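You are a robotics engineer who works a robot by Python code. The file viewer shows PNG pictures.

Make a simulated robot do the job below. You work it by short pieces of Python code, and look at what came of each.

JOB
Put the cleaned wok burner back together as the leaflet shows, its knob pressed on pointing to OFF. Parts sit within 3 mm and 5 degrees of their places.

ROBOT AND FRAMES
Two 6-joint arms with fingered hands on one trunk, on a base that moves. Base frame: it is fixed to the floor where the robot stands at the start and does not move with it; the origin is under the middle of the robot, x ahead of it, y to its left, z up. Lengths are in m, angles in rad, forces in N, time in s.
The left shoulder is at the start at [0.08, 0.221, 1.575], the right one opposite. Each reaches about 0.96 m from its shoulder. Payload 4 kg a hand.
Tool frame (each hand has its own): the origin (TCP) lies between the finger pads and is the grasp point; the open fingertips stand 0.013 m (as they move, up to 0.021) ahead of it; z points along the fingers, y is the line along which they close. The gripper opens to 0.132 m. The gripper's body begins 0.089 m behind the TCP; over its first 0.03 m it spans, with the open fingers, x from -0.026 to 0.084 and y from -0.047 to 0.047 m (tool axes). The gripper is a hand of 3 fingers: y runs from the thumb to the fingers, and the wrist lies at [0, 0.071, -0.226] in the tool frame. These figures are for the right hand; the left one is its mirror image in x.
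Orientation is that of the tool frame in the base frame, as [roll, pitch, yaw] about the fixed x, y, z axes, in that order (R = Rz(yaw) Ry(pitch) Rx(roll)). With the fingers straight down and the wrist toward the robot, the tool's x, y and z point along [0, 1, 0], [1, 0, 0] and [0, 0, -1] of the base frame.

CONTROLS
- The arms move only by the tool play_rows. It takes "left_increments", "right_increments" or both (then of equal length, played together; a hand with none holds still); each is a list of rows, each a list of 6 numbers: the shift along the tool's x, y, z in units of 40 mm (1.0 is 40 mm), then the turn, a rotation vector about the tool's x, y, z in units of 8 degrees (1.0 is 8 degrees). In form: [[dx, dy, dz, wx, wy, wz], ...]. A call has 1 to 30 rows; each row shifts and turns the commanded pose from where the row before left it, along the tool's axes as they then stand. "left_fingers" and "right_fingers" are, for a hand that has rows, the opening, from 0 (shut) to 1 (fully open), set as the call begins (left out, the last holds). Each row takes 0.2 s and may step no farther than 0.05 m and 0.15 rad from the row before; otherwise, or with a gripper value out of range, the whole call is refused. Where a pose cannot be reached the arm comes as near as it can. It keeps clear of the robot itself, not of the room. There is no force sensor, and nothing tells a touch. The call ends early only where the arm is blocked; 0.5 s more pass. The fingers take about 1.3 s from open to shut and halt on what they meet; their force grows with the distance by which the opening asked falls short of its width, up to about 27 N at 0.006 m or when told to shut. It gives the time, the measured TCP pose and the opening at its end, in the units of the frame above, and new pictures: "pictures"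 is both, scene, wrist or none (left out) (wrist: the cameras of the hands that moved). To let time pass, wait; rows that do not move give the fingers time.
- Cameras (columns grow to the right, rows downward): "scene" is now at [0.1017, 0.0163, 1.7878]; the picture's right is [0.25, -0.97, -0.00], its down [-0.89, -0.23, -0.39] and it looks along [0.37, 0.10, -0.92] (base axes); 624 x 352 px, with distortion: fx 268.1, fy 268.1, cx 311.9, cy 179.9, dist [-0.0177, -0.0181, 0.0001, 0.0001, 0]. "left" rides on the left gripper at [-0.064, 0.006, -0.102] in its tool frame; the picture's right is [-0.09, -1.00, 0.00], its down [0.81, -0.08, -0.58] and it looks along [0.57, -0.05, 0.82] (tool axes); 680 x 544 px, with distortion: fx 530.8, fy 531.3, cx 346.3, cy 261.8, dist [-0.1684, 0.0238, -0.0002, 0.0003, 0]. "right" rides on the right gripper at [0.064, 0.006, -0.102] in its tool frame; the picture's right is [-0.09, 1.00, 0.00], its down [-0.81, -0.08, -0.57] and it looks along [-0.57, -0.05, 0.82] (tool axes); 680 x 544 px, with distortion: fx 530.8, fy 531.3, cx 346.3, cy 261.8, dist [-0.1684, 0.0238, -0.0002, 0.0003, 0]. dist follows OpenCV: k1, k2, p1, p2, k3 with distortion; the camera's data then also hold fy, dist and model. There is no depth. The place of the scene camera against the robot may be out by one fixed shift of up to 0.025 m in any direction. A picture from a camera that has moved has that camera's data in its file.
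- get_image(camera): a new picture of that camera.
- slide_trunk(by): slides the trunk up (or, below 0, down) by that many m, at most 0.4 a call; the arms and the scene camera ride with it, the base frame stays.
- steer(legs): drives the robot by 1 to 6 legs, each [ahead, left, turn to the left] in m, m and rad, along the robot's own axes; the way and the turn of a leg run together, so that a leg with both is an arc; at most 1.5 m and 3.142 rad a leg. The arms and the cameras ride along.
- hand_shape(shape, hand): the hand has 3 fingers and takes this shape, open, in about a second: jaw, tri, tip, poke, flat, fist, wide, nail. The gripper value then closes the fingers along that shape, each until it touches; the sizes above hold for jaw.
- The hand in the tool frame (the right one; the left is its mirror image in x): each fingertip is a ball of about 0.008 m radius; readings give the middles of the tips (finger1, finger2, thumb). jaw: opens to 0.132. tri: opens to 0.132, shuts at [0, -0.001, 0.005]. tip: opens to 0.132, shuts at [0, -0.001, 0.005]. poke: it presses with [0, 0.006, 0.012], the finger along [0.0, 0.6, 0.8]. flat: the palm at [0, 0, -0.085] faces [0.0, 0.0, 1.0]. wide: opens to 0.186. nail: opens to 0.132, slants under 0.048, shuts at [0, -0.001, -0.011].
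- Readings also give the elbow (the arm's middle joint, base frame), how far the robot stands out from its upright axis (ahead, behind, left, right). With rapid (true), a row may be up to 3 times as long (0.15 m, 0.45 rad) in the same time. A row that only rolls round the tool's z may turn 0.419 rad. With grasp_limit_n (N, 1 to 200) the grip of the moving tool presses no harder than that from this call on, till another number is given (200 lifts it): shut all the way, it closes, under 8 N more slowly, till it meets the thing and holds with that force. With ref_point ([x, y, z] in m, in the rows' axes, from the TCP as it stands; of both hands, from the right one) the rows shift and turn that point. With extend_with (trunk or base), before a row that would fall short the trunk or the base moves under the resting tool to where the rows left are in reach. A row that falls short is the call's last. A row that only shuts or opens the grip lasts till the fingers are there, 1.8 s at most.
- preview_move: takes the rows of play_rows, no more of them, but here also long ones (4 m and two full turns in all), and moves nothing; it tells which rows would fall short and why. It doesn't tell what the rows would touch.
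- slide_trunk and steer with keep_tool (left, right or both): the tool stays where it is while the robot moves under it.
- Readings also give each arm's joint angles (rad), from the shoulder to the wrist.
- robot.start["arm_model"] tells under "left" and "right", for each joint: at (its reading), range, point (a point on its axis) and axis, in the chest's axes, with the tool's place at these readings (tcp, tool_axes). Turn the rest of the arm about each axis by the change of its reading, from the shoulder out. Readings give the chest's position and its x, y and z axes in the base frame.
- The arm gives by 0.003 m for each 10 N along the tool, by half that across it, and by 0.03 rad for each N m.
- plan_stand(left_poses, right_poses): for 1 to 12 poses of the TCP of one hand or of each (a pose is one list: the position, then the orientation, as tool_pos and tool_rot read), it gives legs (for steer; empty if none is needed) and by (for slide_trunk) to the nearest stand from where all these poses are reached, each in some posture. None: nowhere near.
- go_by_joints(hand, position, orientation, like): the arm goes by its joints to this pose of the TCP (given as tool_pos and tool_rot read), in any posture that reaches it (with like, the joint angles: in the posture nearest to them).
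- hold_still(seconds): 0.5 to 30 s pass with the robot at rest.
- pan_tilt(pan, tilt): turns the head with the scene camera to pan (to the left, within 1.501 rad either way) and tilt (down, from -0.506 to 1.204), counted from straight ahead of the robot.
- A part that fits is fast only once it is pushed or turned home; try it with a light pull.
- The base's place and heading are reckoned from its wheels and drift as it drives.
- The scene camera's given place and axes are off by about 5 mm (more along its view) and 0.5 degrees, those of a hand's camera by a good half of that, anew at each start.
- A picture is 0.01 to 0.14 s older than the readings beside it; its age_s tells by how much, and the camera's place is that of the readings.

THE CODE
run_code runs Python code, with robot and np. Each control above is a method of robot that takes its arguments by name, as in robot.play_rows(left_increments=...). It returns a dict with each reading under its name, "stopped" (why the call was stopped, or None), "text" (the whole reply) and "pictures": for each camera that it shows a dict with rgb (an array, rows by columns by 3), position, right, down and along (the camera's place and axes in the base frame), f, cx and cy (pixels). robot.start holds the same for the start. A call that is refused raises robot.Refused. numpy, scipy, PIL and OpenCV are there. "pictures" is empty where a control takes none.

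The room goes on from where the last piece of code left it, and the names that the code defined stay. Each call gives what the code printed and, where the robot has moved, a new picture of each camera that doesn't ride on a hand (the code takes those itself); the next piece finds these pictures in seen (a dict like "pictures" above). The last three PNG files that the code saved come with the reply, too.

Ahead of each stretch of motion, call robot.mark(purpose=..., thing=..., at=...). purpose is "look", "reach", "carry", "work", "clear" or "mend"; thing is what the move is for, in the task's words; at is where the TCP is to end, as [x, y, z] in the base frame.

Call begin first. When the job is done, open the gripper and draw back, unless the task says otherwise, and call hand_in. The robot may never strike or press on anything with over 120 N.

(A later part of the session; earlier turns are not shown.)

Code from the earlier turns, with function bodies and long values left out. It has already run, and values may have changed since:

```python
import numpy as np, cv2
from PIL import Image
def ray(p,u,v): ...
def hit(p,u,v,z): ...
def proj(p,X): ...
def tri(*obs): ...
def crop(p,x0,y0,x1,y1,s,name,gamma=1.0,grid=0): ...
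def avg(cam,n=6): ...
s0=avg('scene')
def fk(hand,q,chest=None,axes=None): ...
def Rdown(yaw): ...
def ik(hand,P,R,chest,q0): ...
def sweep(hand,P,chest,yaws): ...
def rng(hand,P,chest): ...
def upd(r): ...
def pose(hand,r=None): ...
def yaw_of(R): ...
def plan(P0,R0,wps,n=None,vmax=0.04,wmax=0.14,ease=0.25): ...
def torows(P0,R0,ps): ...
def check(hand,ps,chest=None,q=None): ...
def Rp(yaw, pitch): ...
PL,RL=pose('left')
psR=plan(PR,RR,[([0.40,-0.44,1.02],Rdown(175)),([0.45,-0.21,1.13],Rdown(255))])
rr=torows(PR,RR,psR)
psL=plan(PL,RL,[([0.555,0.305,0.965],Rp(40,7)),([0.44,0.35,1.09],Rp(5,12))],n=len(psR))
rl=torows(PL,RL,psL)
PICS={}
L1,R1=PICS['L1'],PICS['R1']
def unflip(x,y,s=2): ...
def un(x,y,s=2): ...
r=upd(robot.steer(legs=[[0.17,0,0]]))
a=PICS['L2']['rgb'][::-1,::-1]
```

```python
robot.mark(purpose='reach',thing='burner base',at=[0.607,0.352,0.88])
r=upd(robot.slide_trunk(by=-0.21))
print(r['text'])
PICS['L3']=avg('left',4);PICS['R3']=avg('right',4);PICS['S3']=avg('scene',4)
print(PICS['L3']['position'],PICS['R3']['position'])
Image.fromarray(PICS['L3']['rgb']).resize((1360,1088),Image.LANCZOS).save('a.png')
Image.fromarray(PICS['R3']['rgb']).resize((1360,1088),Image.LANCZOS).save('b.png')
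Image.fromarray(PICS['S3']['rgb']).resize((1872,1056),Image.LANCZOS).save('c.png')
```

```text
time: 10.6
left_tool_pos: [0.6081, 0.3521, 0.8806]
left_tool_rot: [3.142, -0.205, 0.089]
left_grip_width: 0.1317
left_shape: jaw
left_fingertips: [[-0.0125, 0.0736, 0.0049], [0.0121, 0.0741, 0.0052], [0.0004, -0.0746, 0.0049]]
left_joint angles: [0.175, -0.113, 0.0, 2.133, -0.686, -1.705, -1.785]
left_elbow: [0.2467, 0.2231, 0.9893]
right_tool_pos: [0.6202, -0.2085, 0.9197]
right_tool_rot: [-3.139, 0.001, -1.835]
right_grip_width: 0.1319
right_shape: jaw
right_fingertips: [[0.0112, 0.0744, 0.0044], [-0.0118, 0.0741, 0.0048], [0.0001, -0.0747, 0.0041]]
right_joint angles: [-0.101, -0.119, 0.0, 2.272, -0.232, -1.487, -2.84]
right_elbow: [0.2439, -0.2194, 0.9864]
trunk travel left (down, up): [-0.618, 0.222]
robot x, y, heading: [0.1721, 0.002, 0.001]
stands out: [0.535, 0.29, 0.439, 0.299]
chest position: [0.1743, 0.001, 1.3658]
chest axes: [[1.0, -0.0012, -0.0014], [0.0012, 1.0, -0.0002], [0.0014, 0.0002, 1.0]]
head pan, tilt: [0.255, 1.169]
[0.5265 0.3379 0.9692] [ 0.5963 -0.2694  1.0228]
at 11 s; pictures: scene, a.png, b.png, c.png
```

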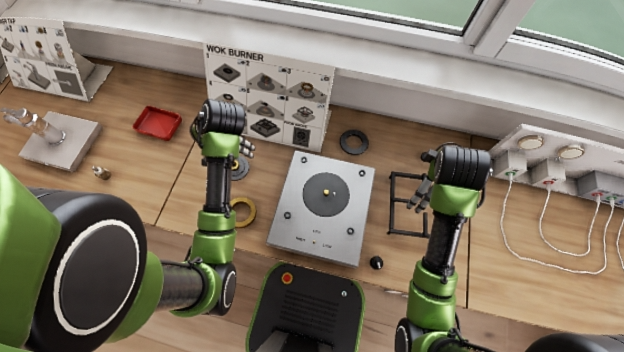

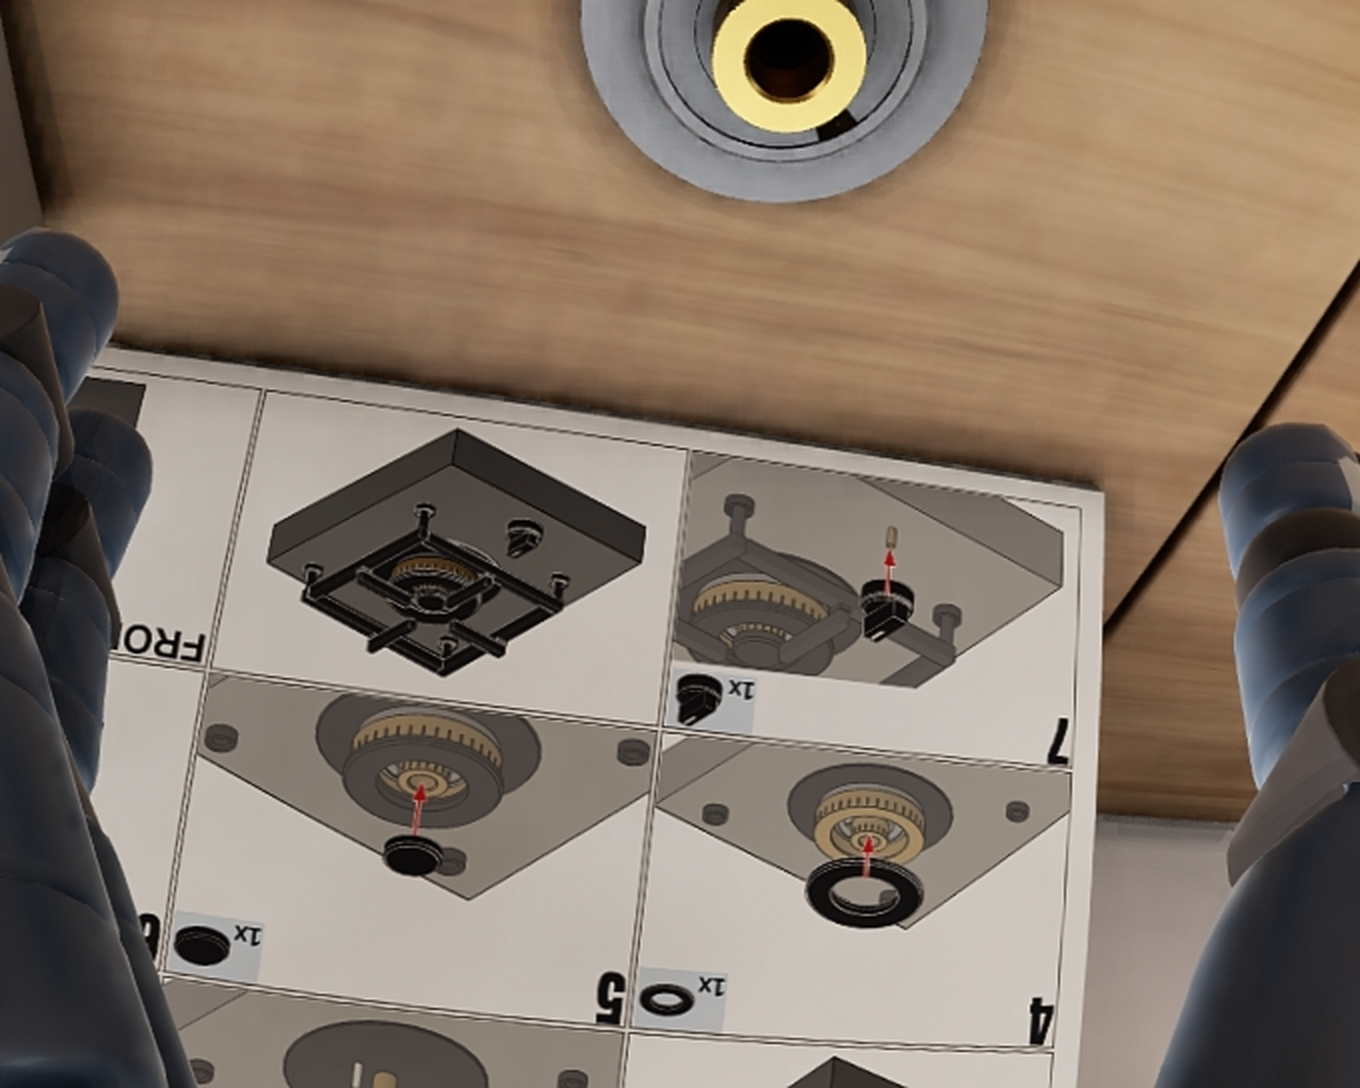

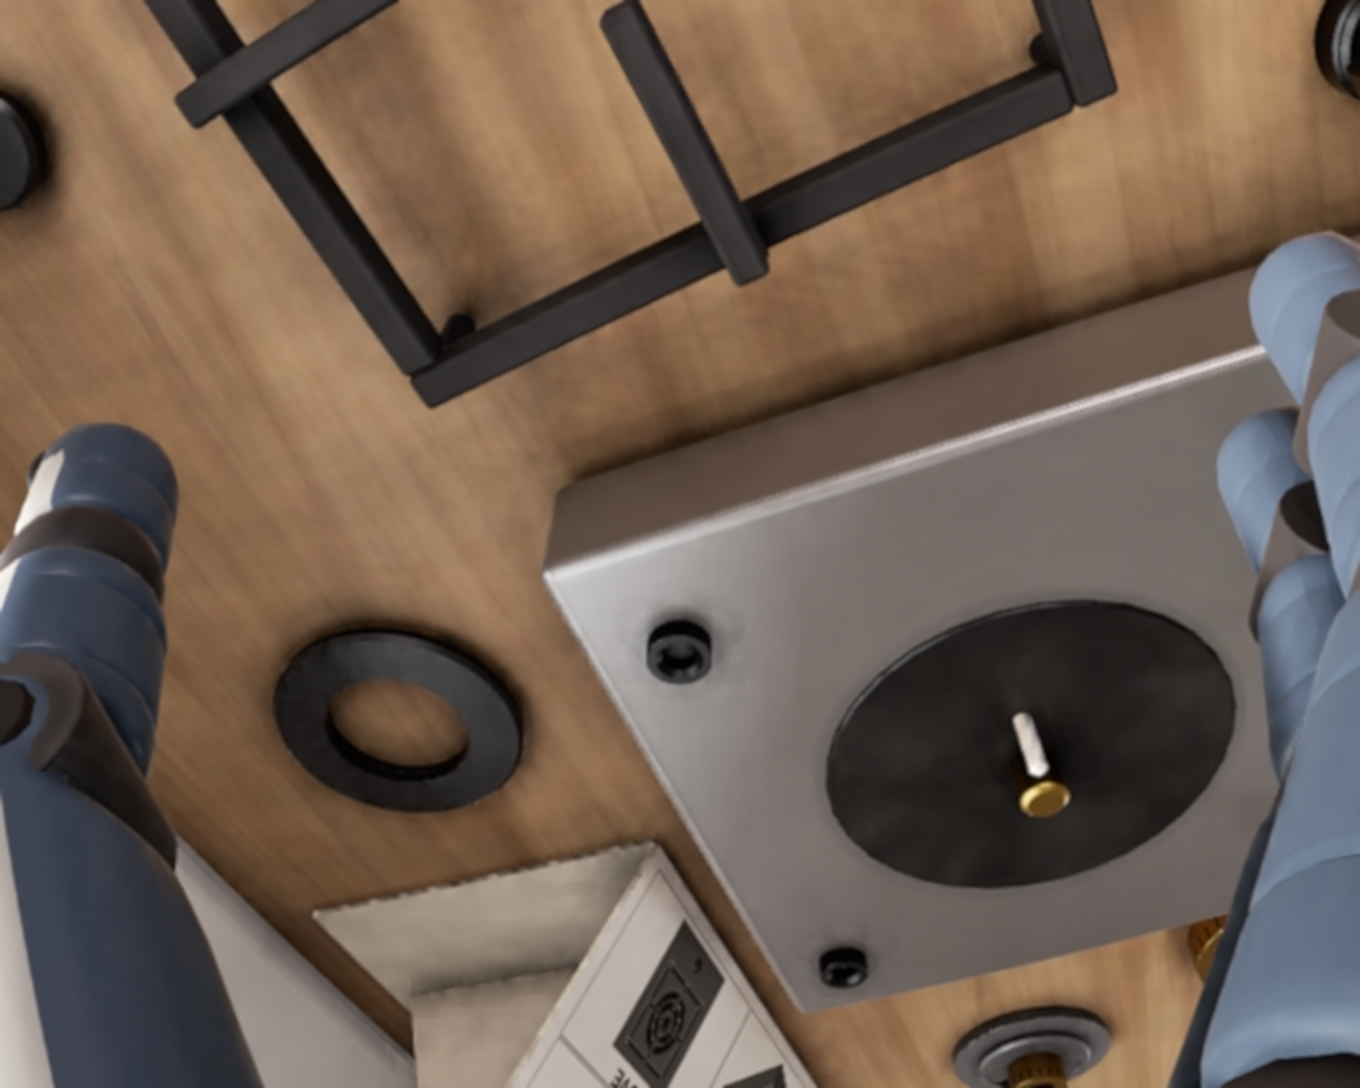

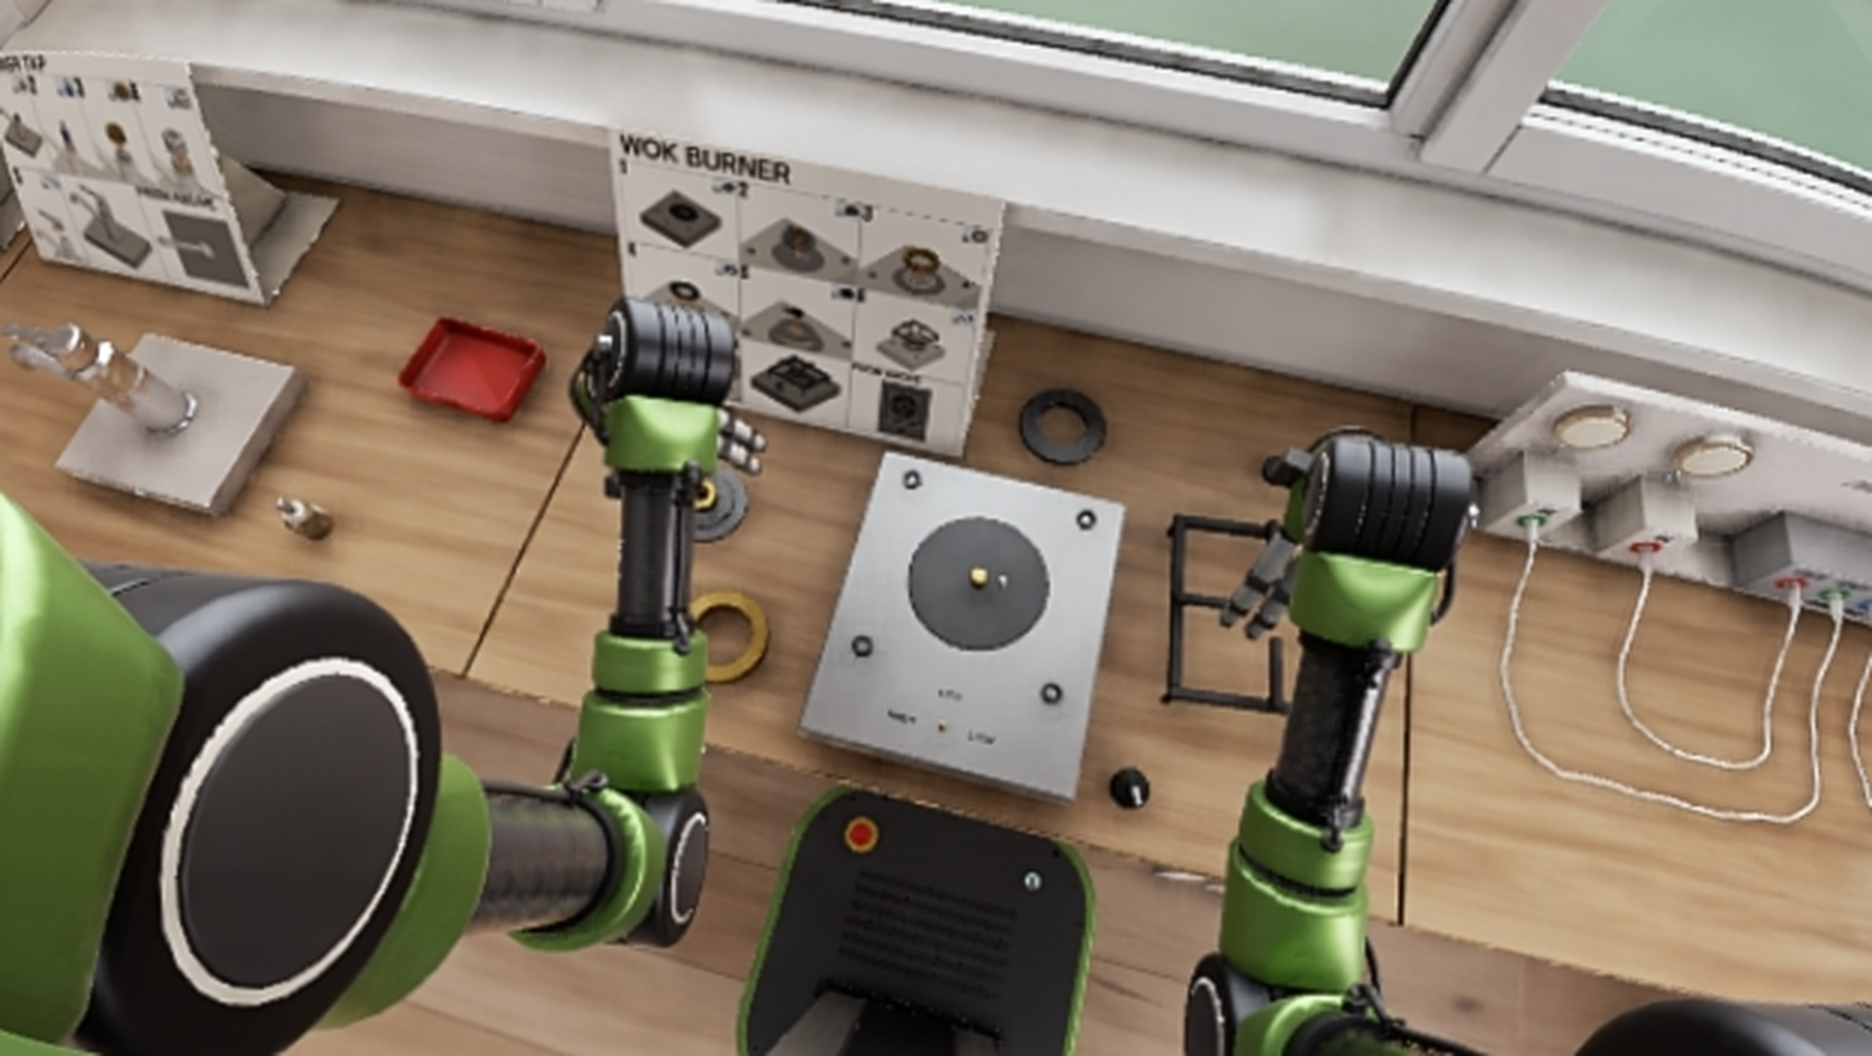

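```python
PICS['L0']=p0_left;PICS['S0']=s0
def tile(specs,name,cols=3,size=600,gamma=0.8):
    ims=[]
    for sp in specs:
        k,u,v,h=sp[:4]
        p=PICS[k] if isinstance(k,str) else k
        s=size/(2*h)
        M=np.array([[s,0,size/2-s*u],[0,s,size/2-s*v]])
        a=cv2.warpAffine(p['rgb'],M,(size,size),flags=cv2.INTER_CUBIC).astype(float)
        a=(255*(a/255)**gamma).astype(np.uint8).copy()
        g=5 if h<=16 else 10 if h<=45 else 20 if h<=120 else 50
        for x in range(int(np.ceil((u-h)/g))*g,int(u+h)+1,g):
            X=int(round(size/2+s*(x-u)));cv2.line(a,(X,0),(X,7),(255,0,0),1);cv2.putText(a,str(x),(X-12,19),0,.4,(255,0,0),1)
        for y in range(int(np.ceil((v-h)/g))*g,int(v+h)+1,g):
            Y=int(round(size/2+s*(y-v)));cv2.line(a,(0,Y),(7,Y),(255,0,0),1);cv2.putText(a,str(y),(9,Y+4),0,.4,(255,0,0),1)
        if len(sp)>4:
            for pts,col in sp[4]:
                for x,y in np.atleast_2d(pts):
                    if np.isfinite(x) and abs(x)<5000 and abs(y)<5000: cv2.circle(a,(int(round((size/2+s*(x-u))*16)),int(round((size/2+s*(y-v))*16))),20,col,-1,cv2.LINE_AA,4)
        cv2.putText(a,str(k) if isinstance(k,str) else '',(size-50,size-10),0,.7,(0,255,255),2)
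        ims.append(a)
    while len(ims)%cols: ims.append(np.zeros_like(ims[0]))
    Image.fromarray(np.vstack([np.hstack(ims[i:i+cols]) for i in range(0,len(ims),cols)])).save(name)
tile([('L0',288,161,80),('L1',339,96,60),('L3',392,40,110),('R1',375,421,40),('R2',485,395,40),('R3',516,520,45)],'a.png')
tile([('R1',307,272,25),('R2',466,225,25),('R3',517,382,35),('R1',453,234,16),('R2',617,185,16),('S3',327,193,16)],'b.png',gamma=0.6)
tile([('L0',538,76,90),('R1',459,367,45),('R2',581,334,45),('R1',393,32,30),('R2',116,14,30),('R3',199,360,70)],'c.png',gamma=0.6)
```

```text
at 11 s; pictures: a.png, b.png, c.png
```

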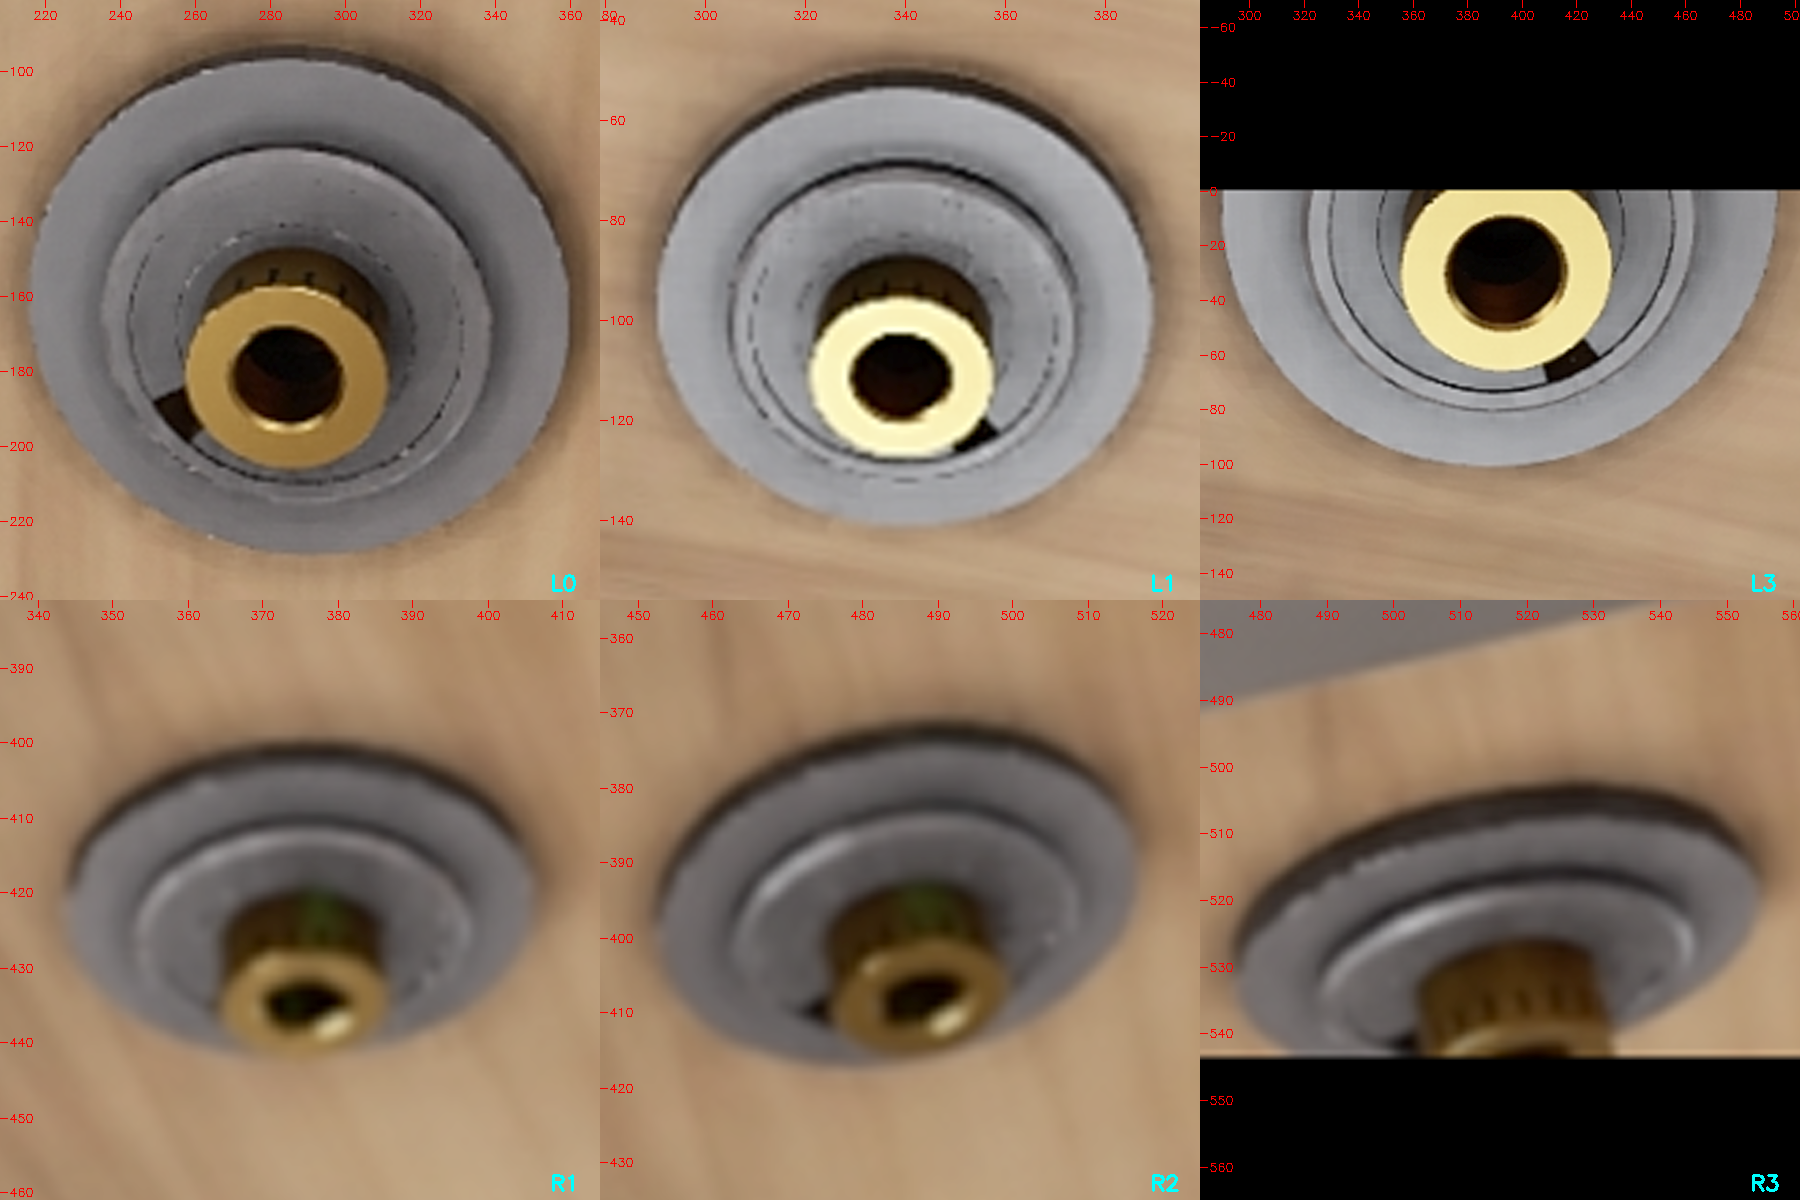

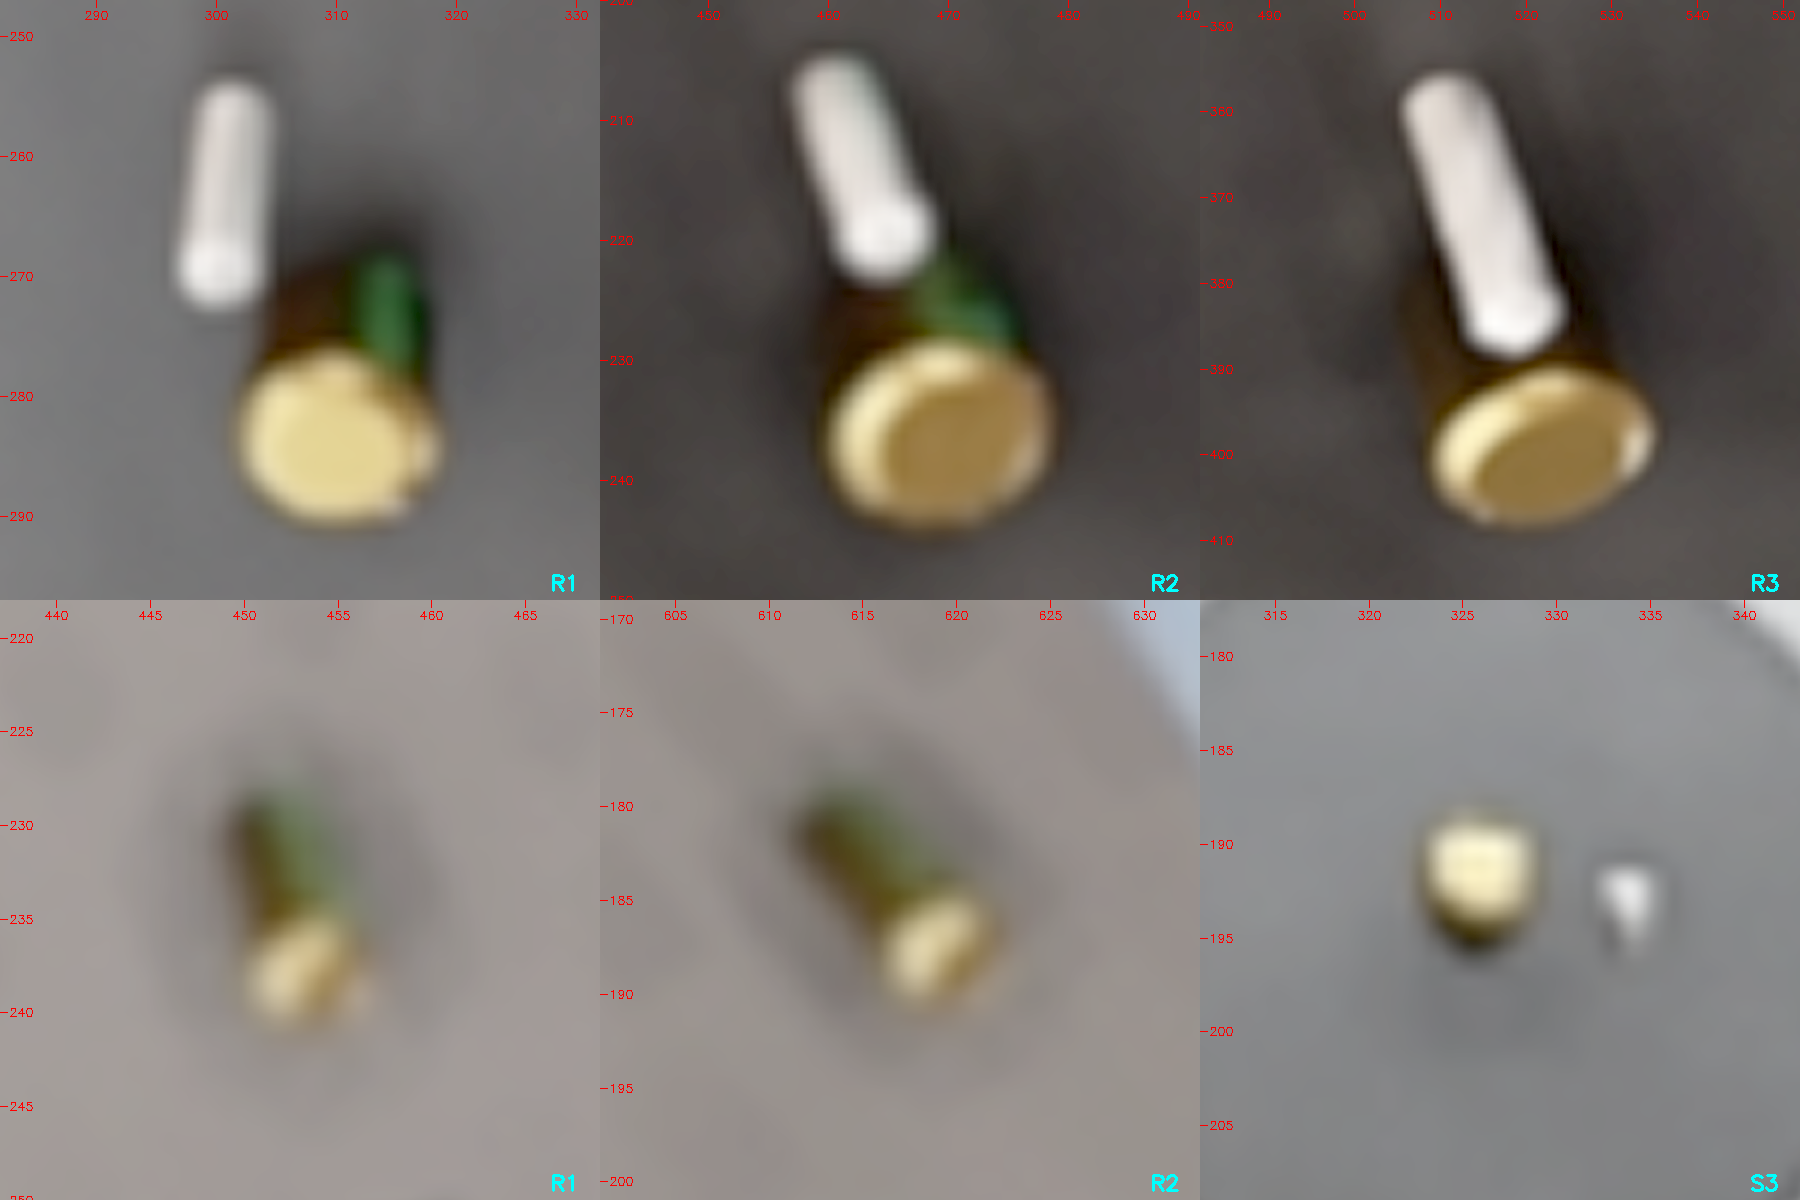

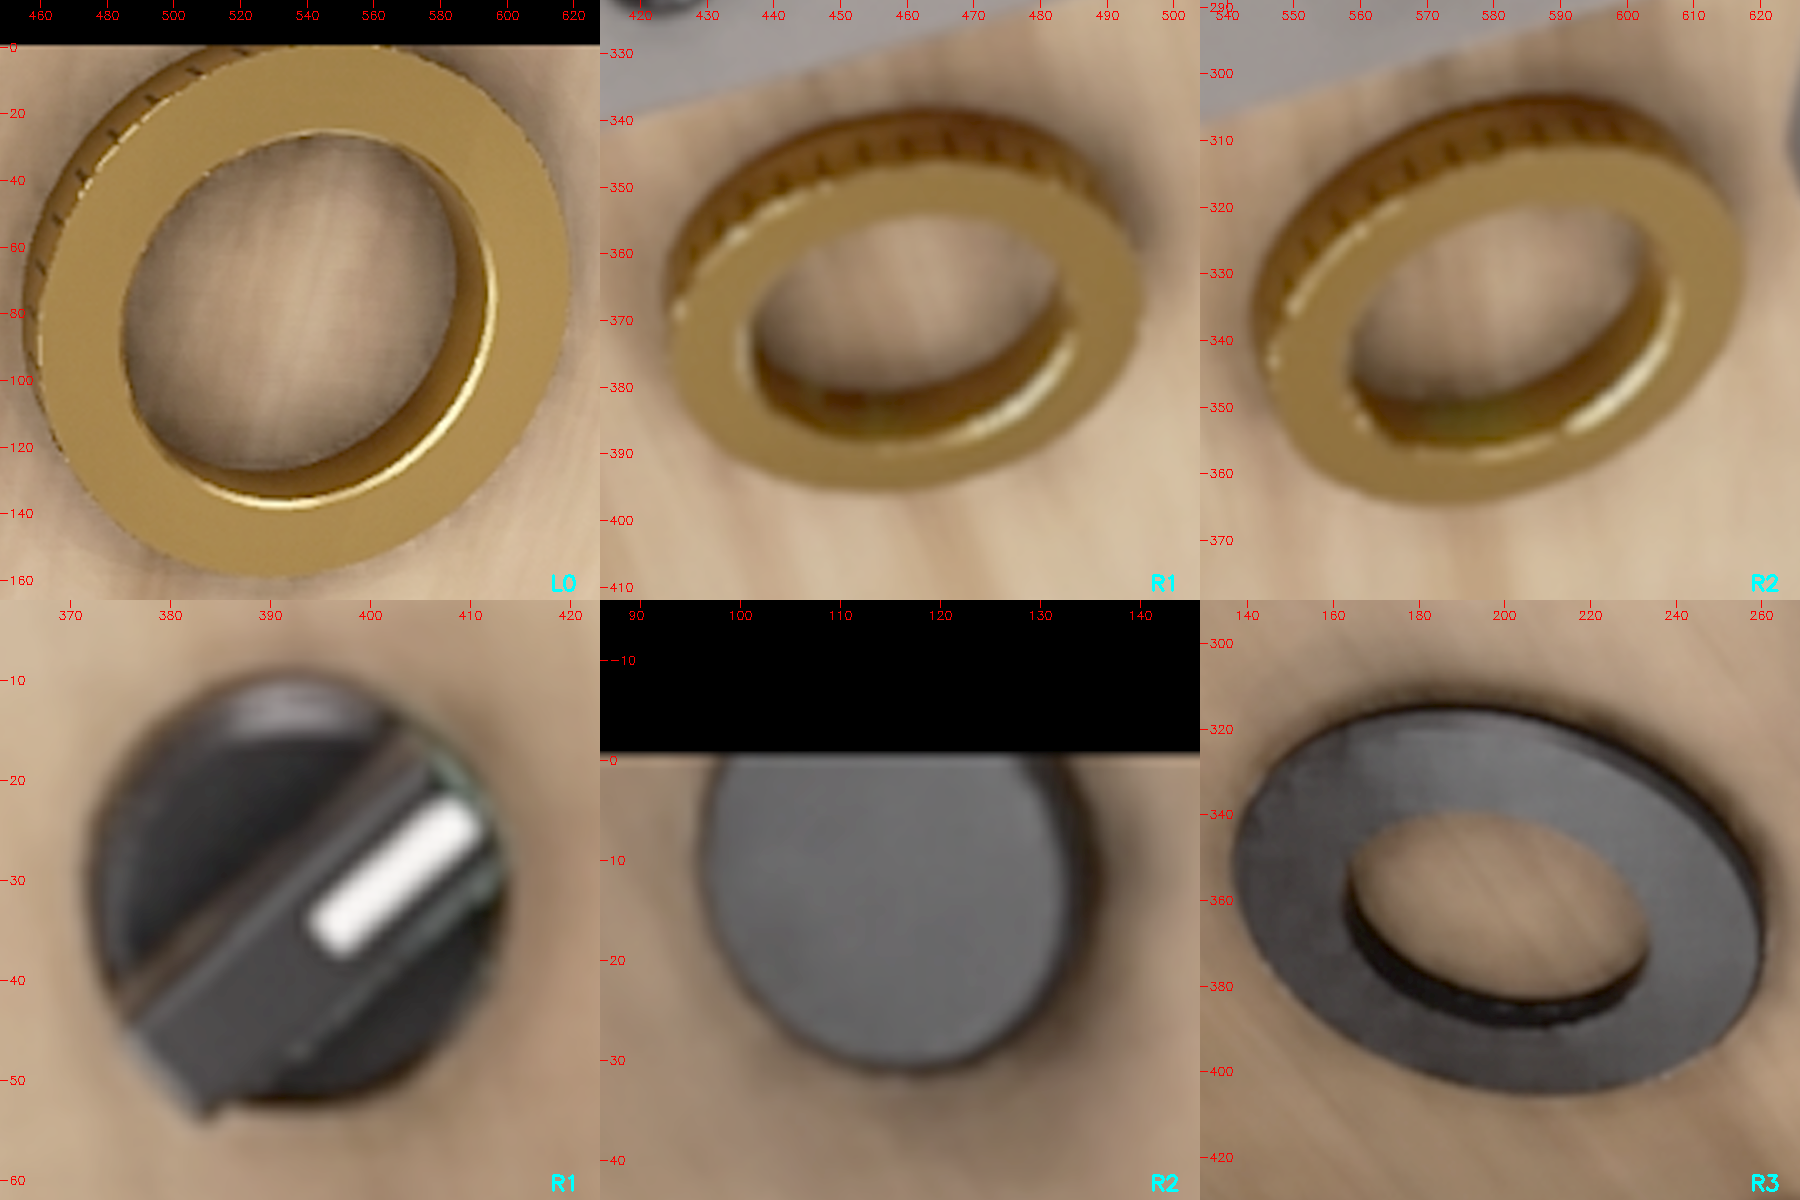

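```python
tile([('L0',126,313,12),('L1',442,218,12),('L2',496,90,12),('L3',552,246,12),('R1',330,486,12),('R2',425,467,12),
      ('L1',131,174,12),('R1',262,381,12),('R2',389,348,12),('R3',402,505,12),('R1',147,205,12),('R2',300,150,12),
      ('R3',272,287,12),('R1',508,313,12),('R1',452,96,12),('R2',633,39,12),('L2',56,23,12),('R1',212,321,12),('R2',333,285,12),('R3',327,421,12)],'a.png',cols=5,size=360)
tile([('R1',187,231,18),('R1',366,168,18),('R1',422,316,18),('R1',268,358,18),('L1',87,150,18),
      ('R2',343,178,18),('R2',544,112,18),('R2',571,274,18),('R2',403,322,18),('R3',339,326,22),('R3',421,483,18)],'b.png',cols=4,size=440,gamma=.5)
```

```text
at 11 s; pictures: a.png, b.png
```

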